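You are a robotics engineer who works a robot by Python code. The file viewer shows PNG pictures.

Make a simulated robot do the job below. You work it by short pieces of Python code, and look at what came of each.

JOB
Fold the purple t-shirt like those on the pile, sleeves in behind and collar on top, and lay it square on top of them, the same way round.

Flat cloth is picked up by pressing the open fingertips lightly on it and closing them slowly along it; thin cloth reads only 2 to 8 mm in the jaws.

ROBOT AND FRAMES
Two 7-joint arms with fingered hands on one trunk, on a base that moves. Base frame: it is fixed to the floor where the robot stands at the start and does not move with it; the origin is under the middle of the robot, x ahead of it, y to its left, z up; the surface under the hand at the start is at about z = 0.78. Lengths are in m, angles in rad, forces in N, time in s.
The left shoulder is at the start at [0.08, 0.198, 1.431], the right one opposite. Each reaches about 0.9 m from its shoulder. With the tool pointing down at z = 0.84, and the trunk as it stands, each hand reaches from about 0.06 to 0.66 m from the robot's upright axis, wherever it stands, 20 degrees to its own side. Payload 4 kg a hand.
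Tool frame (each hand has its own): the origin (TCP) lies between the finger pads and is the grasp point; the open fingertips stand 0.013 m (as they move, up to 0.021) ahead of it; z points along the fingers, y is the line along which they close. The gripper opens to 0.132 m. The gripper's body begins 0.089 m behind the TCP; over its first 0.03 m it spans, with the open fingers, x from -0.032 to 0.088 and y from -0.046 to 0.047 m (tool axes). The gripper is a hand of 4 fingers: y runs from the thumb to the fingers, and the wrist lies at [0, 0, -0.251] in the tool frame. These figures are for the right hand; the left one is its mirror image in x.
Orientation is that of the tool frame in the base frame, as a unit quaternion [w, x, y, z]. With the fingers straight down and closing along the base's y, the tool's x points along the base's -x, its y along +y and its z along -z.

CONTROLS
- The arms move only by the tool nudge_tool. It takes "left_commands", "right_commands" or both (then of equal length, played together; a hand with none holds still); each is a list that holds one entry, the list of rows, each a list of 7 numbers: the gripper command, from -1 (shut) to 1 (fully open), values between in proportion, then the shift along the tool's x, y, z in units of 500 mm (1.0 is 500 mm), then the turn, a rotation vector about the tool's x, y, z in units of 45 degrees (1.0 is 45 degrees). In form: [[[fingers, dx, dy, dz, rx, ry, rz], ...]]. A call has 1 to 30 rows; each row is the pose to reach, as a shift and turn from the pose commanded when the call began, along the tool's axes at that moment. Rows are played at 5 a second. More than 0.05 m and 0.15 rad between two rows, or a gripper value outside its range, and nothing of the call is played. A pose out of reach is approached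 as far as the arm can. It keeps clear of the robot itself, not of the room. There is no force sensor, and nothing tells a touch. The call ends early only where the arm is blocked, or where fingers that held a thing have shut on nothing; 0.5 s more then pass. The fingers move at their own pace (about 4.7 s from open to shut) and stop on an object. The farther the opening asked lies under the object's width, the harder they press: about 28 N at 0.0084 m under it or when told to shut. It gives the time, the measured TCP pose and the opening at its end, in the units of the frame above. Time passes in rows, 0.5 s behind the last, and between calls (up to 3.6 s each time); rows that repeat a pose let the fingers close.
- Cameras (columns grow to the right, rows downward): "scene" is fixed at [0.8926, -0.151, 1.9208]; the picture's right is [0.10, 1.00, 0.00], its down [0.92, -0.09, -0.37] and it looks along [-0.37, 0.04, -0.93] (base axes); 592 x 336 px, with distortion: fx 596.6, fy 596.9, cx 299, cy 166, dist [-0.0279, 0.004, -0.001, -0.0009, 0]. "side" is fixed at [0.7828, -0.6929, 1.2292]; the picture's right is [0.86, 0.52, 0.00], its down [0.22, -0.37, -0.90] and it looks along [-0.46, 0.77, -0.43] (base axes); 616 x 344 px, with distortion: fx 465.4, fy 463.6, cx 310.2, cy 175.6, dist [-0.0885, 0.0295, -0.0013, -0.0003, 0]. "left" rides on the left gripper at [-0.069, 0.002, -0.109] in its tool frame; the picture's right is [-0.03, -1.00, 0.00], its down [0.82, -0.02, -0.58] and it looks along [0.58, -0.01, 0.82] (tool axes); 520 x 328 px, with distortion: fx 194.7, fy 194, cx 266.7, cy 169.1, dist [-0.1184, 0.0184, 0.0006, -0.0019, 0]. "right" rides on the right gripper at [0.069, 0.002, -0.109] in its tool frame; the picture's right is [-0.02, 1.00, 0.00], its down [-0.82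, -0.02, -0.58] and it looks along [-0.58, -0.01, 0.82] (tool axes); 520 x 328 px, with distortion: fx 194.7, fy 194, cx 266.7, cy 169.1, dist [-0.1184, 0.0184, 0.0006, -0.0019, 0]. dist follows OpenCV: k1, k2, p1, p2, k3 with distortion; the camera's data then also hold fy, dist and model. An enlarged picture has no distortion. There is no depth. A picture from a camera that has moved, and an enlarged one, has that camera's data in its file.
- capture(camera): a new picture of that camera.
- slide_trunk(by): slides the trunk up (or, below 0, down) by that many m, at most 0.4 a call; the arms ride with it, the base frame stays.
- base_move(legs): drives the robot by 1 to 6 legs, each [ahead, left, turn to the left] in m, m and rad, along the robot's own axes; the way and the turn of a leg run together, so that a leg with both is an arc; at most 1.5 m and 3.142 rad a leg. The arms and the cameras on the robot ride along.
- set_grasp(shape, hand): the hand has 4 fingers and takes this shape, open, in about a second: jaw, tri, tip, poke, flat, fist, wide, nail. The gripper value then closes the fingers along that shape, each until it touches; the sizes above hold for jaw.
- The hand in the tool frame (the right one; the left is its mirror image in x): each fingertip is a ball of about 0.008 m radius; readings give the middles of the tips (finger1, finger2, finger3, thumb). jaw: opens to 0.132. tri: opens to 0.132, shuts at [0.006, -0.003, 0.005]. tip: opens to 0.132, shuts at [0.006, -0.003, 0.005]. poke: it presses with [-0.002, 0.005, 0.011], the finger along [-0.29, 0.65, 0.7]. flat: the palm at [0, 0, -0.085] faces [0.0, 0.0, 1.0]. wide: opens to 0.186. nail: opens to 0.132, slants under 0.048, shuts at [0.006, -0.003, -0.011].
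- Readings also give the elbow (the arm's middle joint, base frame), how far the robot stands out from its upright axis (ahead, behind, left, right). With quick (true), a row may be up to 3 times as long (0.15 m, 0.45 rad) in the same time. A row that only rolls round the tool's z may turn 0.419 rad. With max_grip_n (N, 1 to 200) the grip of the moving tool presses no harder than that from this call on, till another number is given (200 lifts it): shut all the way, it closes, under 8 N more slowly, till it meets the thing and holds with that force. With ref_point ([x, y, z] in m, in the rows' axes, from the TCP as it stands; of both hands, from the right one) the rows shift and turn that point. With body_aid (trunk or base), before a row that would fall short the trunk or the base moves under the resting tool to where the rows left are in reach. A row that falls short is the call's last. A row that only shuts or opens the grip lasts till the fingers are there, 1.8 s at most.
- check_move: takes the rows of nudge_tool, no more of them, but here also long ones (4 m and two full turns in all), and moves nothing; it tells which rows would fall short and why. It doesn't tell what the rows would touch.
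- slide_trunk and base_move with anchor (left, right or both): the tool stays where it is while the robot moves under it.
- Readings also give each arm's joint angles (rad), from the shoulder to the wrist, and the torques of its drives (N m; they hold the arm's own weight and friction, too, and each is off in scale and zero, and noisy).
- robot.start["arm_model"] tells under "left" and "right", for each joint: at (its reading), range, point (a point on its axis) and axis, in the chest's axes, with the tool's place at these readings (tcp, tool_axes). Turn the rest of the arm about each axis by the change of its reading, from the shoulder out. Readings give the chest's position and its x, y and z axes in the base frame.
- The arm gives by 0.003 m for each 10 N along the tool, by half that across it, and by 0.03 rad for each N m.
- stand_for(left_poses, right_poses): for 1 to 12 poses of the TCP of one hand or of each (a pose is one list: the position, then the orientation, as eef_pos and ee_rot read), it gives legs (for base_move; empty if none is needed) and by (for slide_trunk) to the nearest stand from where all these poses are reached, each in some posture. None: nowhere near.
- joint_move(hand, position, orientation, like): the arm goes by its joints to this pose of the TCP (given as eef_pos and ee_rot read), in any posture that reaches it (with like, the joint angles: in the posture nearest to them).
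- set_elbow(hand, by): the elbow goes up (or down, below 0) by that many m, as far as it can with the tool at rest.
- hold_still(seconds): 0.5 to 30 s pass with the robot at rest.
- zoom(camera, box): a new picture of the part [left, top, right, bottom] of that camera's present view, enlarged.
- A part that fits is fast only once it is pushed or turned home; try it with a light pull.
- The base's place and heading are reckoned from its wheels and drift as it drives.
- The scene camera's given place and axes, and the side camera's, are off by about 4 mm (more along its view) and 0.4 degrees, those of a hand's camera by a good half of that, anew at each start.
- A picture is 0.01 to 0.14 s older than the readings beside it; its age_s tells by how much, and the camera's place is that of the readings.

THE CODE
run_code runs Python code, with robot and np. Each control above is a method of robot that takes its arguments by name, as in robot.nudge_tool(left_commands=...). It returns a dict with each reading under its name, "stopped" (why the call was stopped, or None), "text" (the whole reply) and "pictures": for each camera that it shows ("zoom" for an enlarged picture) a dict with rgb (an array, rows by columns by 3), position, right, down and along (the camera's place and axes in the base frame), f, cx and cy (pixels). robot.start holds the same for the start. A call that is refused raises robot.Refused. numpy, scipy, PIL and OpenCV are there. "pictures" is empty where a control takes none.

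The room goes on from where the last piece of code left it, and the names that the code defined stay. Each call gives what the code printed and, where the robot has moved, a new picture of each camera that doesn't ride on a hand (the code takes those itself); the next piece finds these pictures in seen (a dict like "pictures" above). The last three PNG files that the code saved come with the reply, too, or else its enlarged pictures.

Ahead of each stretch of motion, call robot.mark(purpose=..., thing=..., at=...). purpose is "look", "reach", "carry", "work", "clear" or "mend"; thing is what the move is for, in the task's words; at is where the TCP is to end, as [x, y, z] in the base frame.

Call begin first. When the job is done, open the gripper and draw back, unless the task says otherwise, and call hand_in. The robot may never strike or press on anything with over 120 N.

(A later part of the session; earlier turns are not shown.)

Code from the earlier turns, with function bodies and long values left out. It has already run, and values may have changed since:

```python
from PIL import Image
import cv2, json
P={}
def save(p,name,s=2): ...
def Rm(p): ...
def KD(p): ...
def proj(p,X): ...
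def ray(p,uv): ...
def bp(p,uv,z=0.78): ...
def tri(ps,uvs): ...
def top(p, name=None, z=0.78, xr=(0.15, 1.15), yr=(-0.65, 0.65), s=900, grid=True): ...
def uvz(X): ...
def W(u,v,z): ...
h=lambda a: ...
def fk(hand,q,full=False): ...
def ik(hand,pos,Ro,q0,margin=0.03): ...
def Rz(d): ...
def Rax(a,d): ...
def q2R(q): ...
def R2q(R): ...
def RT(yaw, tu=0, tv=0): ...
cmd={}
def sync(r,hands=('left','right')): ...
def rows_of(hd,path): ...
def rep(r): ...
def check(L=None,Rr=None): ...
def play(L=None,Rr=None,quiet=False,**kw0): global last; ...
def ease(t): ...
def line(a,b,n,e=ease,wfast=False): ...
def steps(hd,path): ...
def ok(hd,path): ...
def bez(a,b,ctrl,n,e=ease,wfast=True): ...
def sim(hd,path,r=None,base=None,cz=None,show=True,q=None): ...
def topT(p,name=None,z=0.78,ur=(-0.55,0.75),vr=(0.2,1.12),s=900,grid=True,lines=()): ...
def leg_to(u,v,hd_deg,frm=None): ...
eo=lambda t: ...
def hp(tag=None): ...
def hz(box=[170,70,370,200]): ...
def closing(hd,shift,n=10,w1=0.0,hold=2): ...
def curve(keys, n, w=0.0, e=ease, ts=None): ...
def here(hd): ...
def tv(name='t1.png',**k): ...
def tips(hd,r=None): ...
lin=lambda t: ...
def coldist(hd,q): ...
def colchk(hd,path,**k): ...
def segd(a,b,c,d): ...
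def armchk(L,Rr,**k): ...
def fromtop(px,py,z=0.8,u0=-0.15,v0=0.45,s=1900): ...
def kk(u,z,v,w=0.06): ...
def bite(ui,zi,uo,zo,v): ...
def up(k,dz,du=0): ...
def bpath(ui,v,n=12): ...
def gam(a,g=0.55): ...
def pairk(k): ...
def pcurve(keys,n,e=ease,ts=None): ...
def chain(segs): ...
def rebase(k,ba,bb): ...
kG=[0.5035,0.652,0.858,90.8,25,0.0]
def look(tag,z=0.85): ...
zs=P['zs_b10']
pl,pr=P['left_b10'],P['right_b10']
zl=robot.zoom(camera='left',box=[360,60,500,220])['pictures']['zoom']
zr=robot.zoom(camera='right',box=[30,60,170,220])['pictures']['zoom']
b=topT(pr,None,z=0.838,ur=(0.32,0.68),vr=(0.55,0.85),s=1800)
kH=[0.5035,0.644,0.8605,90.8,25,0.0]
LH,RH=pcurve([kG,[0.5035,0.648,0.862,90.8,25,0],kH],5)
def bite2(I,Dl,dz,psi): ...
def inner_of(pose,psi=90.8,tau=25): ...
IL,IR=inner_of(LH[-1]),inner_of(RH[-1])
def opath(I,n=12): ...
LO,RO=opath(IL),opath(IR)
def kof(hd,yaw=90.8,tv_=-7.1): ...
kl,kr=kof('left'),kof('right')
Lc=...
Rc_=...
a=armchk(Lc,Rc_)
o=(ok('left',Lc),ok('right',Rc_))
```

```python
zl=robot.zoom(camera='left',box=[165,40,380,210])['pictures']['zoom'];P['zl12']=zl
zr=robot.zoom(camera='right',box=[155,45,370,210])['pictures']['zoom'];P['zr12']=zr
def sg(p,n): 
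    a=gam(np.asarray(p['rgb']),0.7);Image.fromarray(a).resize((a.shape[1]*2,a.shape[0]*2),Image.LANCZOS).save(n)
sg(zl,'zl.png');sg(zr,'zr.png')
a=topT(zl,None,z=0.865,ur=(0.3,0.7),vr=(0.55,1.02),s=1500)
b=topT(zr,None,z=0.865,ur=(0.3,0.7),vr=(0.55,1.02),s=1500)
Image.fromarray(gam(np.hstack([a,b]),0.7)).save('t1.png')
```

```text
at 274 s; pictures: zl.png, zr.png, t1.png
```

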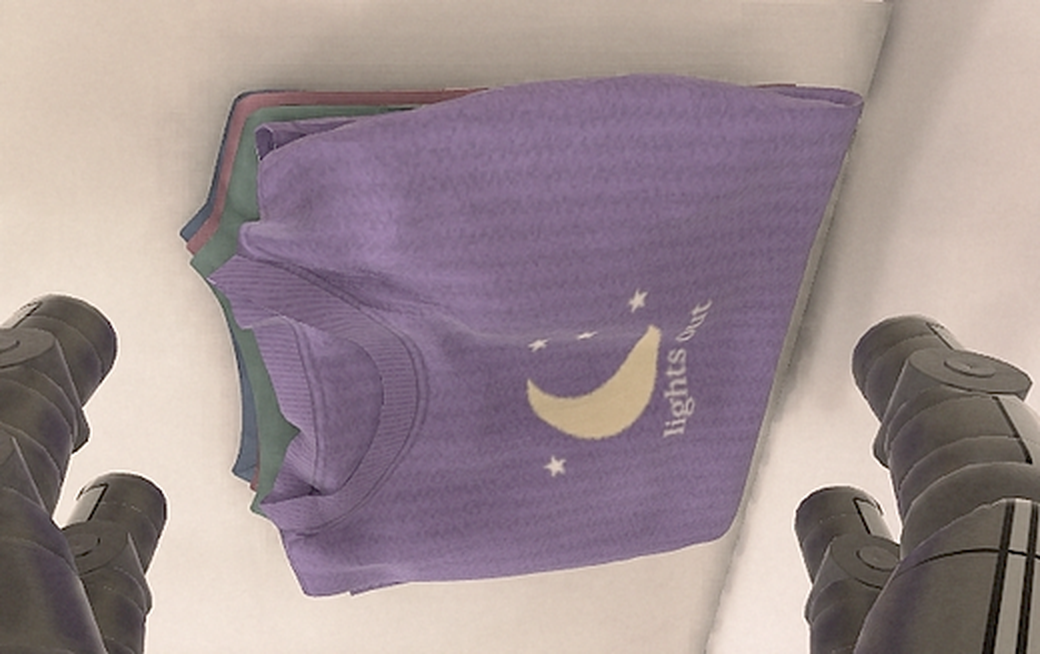

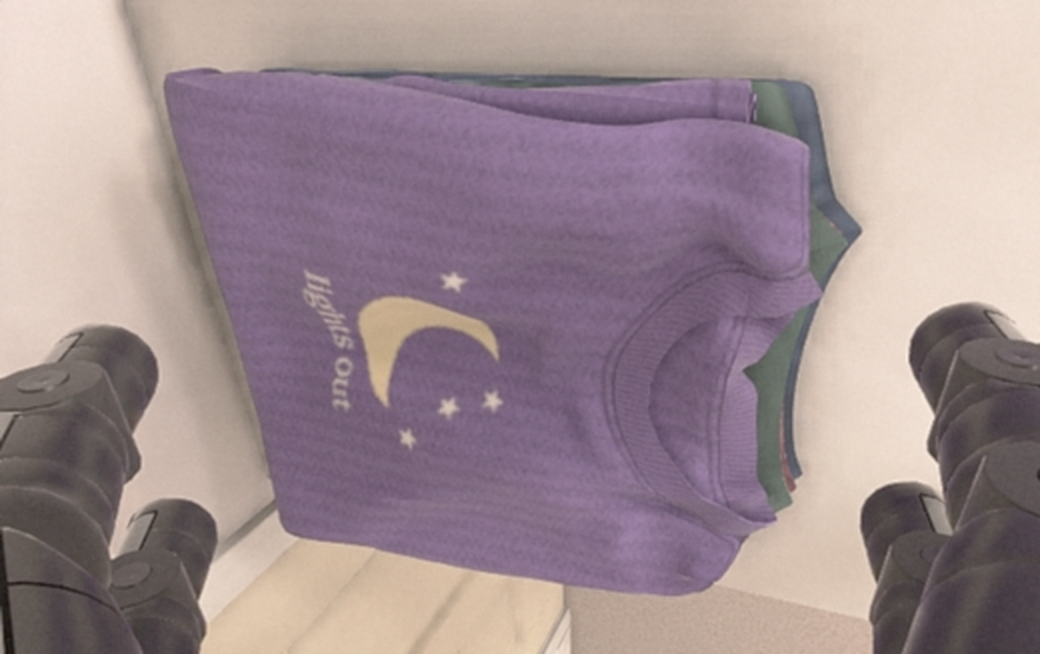

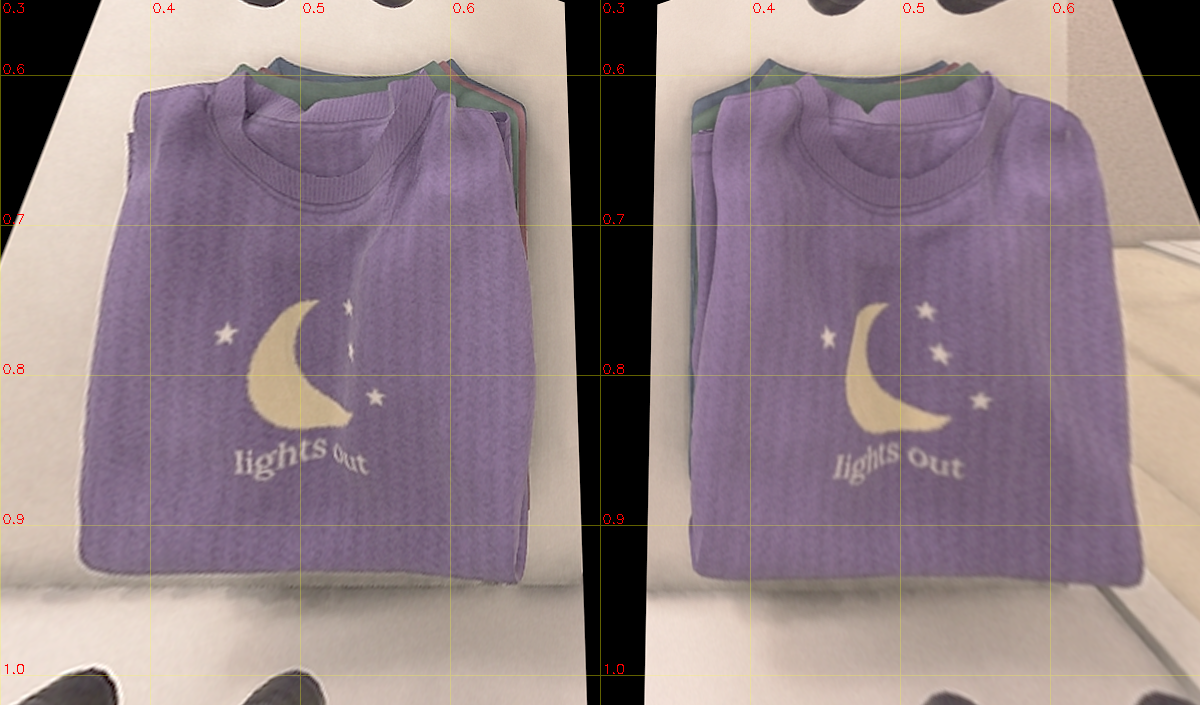

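```python
pts=[('far L',[860,100],[284,532]),('far R',[727,535],[168,80]),('collar tip L',[209,279],[776,518]),('collar tip R',[259,505],[823,291]),('shoulder R',[304,594],[808,147]),('shoulder L bump',[243,226],[738,540]),('star1',[638,300],[407,438]),('star2',[586,336],[448,406]),('star3',[539,345],[492,401]),('single',[556,466],[454,282]),('moon tip',[528,380],[498,361]),('l',[668,435],[322,273]),('collar notch',[299,431],[744,371]),('green tip L',[191,263],[791,503]),('green tip R',[252,510],[846,252]),('hem R',[352,595],[751,81])]
for nm,a,b in pts:
    X,e=tri([zl,zr],[np.array(h(a)),np.array(h(b))]);print(nm,uvz(X)[0],np.round(np.abs(e).max(),1))
# dense stereo on rectified top views
zs_=np.arange(0.82,0.90,0.002);cost=[]
for z in zs_:
    A=topT(zl,None,z=z,ur=(0.34,0.67),vr=(0.58,0.97),s=1500,grid=False).astype(np.float32).mean(2)
    B=topT(zr,None,z=z,ur=(0.34,0.67),vr=(0.58,0.97),s=1500,grid=False).astype(np.float32).mean(2)
    f=lambda I:cv2.GaussianBlur(I,(0,0),1.2)-cv2.GaussianBlur(I,(0,0),7)
    A,B=f(A),f(B);g=lambda I:cv2.GaussianBlur(I,(0,0),13)
    cost.append(g(A*B)/np.sqrt(g(A*A)*g(B*B)+1e-6))
cost=np.array(cost);Z=zs_[cost.argmax(0)];C=cost.max(0)
np.set_printoptions(linewidth=200)
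print('u',np.round(0.34+np.arange(45,470,38)/1500,3))
for r_ in range(60,540,45): print('%.3f'%(0.58+r_/1500),' '.join('%.3f%s'%(Z[r_,c],' ' if C[r_,c]>0.4 else '?') for c in range(45,470,38)))
```

```text
far L [0.6464 0.9244 0.878 ] 1.7
far R [0.3635 0.9196 0.8744] 0.2
collar tip L [0.5744 0.5968 0.8408] 0.5
collar tip R [0.4459 0.5977 0.8397] 0.6
shoulder R [0.3848 0.6136 0.854 ] 2.1
shoulder L bump [0.5962 0.6153 0.8397] 0.0
star1 [0.5511 0.8141 0.8679] 0.8
star2 [0.5298 0.7892 0.858 ] 0.6
star3 [0.5252 0.7632 0.8514] 0.7
single [0.4513 0.7726 0.867 ] 0.5
moon tip [0.5018 0.7602 0.8464] 0.7
l [0.4559 0.8561 0.8641] 0.9
collar notch [0.4895 0.6262 0.841 ] 0.8
green tip L [0.5766 0.5904 0.8202] 0.6
green tip R [0.4325 0.5924 0.8235] 0.3
hem R [0.3636 0.6423 0.8418] 0.1
u [0.37  0.395 0.421 0.446 0.471 0.497 0.522 0.547 0.573 0.598 0.623 0.649]
0.620 0.898  0.836  0.896? 0.830? 0.840? 0.842  0.846  0.848  0.834? 0.874? 0.900? 0.820?
0.650 0.852? 0.884  0.864  0.850? 0.850  0.844? 0.856? 0.854  0.854  0.854  0.868? 0.900?
0.680 0.852? 0.876? 0.870? 0.888? 0.848  0.842  0.852  0.862? 0.858  0.864  0.864? 0.850?
0.710 0.820? 0.874? 0.884? 0.856? 0.840? 0.870? 0.850  0.854? 0.842  0.862  0.850? 0.854 
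0.740 0.854  0.890  0.830? 0.858? 0.828? 0.850  0.848  0.828? 0.830  0.872  0.848  0.856 
0.770 0.858  0.900  0.862? 0.866  0.854? 0.848  0.850  0.880? 0.846? 0.832  0.836  0.858 
0.800 0.862  0.836? 0.882? 0.864  0.864  0.846  0.856? 0.868  0.846  0.832  0.850? 0.858 
0.830 0.866  0.834? 0.870  0.832? 0.860  0.842  0.846  0.866  0.868  0.874  0.894  0.862 
0.860 0.868  0.834? 0.856  0.864  0.864? 0.858? 0.898? 0.900? 0.876? 0.848? 0.850  0.866 
0.890 0.870  0.830? 0.824? 0.852? 0.858? 0.864? 0.876? 0.880? 0.864? 0.832? 0.890? 0.872 
0.920 0.900  0.834? 0.846  0.854? 0.834? 0.898  0.840  0.890? 0.836  0.856? 0.864? 0.876
at 274 s; pictures: none, as the robot has not moved
```

```python
a=robot.zoom(camera='left',box=[185,50,265,125])['pictures']['zoom'];b=robot.zoom(camera='left',box=[300,45,380,110])['pictures']['zoom']
c=robot.zoom(camera='right',box=[160,48,240,110])['pictures']['zoom'];d=robot.zoom(camera='right',box=[270,50,360,125])['pictures']['zoom']
im=np.vstack([np.hstack([a['rgb'],b['rgb']]),np.hstack([c['rgb'],d['rgb']])]);im=Image.fromarray(gam(im,0.7));im.resize((int(im.width*1.3),int(im.height*1.3)),Image.LANCZOS).save('hz.png')
X,e=tri([P['zs_b12'],zr],[np.array(h([660,24])),np.array(h([708,586]))]);print('left shoulder top',uvz(X),e)
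X,e=tri([P['zs_b12'],zr],[np.array(h([470,159])),np.array(h([806,215]))]);print('right shoulder top',uvz(X),e)
s0=robot.start['pictures']['scene']['rgb'];s1=robot.capture(camera='scene')['pictures']['scene']['rgb']
t0=robot.start['pictures']['side']['rgb'];t1=robot.capture(camera='side')['pictures']['side']['rgb']
Image.fromarray(np.hstack([s0,s1]).astype(np.uint8)).save('cmp1.png');Image.fromarray(np.hstack([t0,t1]).astype(np.uint8)).save('cmp2.png')
```

```text
left shoulder top [[0.6112 0.6236 0.8667]] [array([ 3.1, -0.6]), array([ 1.8, -0.5])]
right shoulder top [[0.4083 0.6141 0.8682]] [array([-5.9, -0.2]), array([-5. ,  1.3])]
at 274 s; pictures: hz.png, cmp1.png, cmp2.png
```

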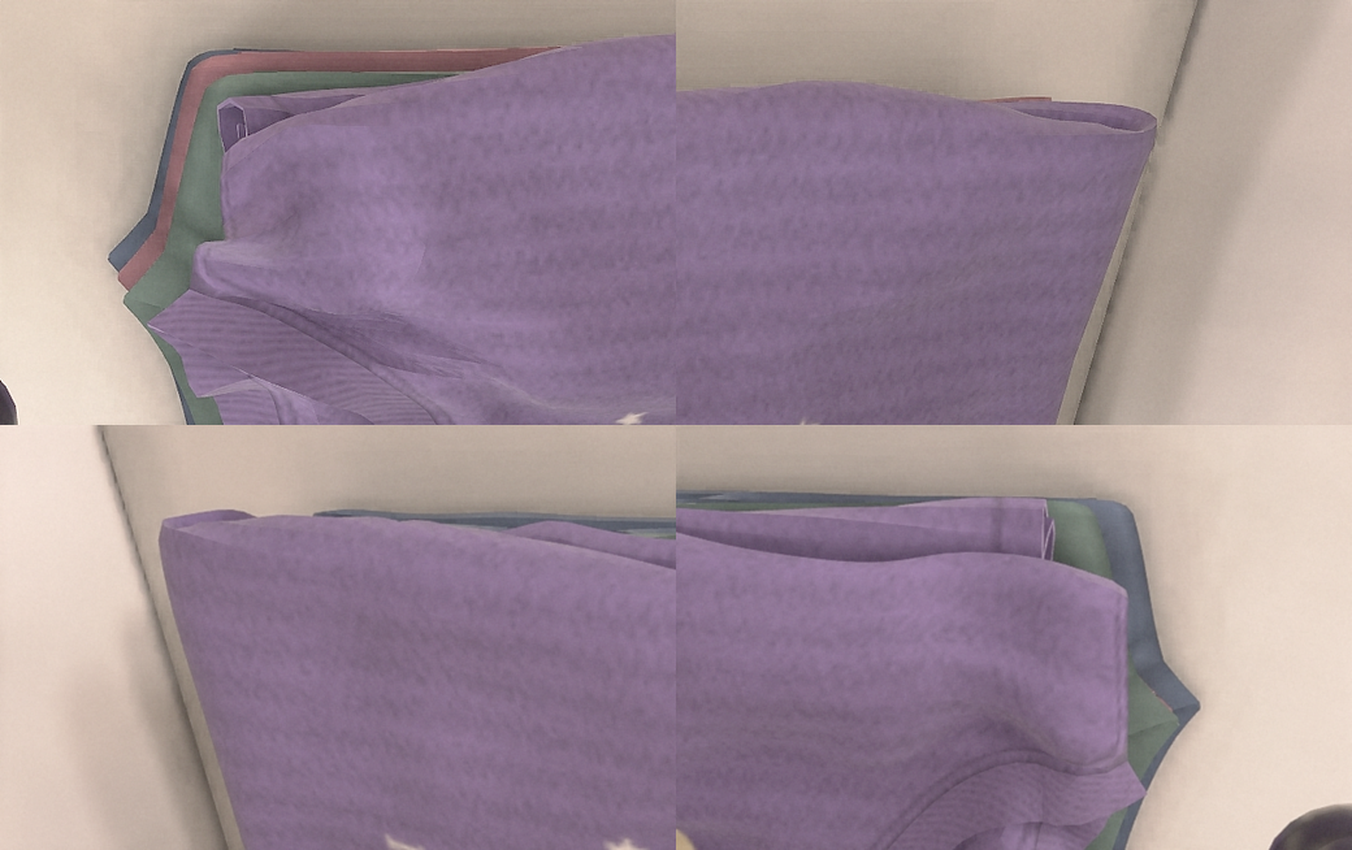

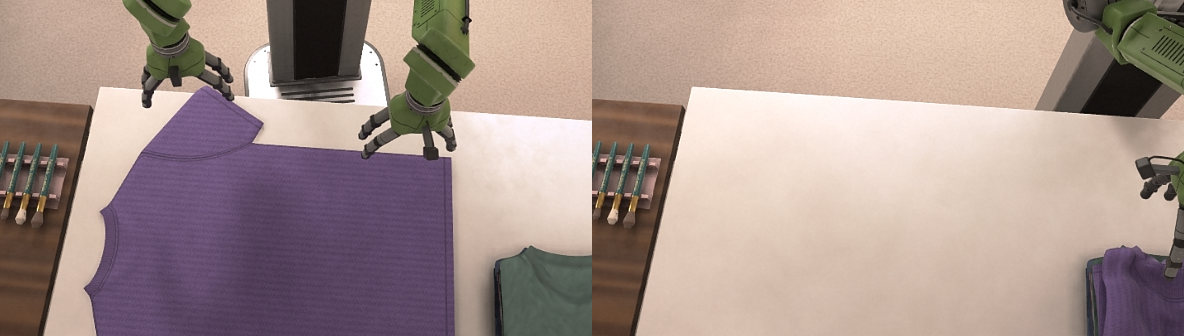

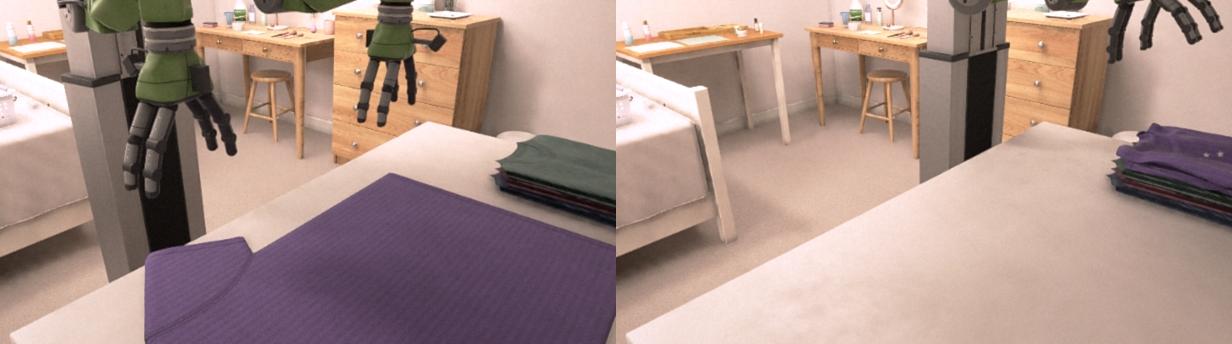

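Request:
hand_in()

```text
Handed in.
```

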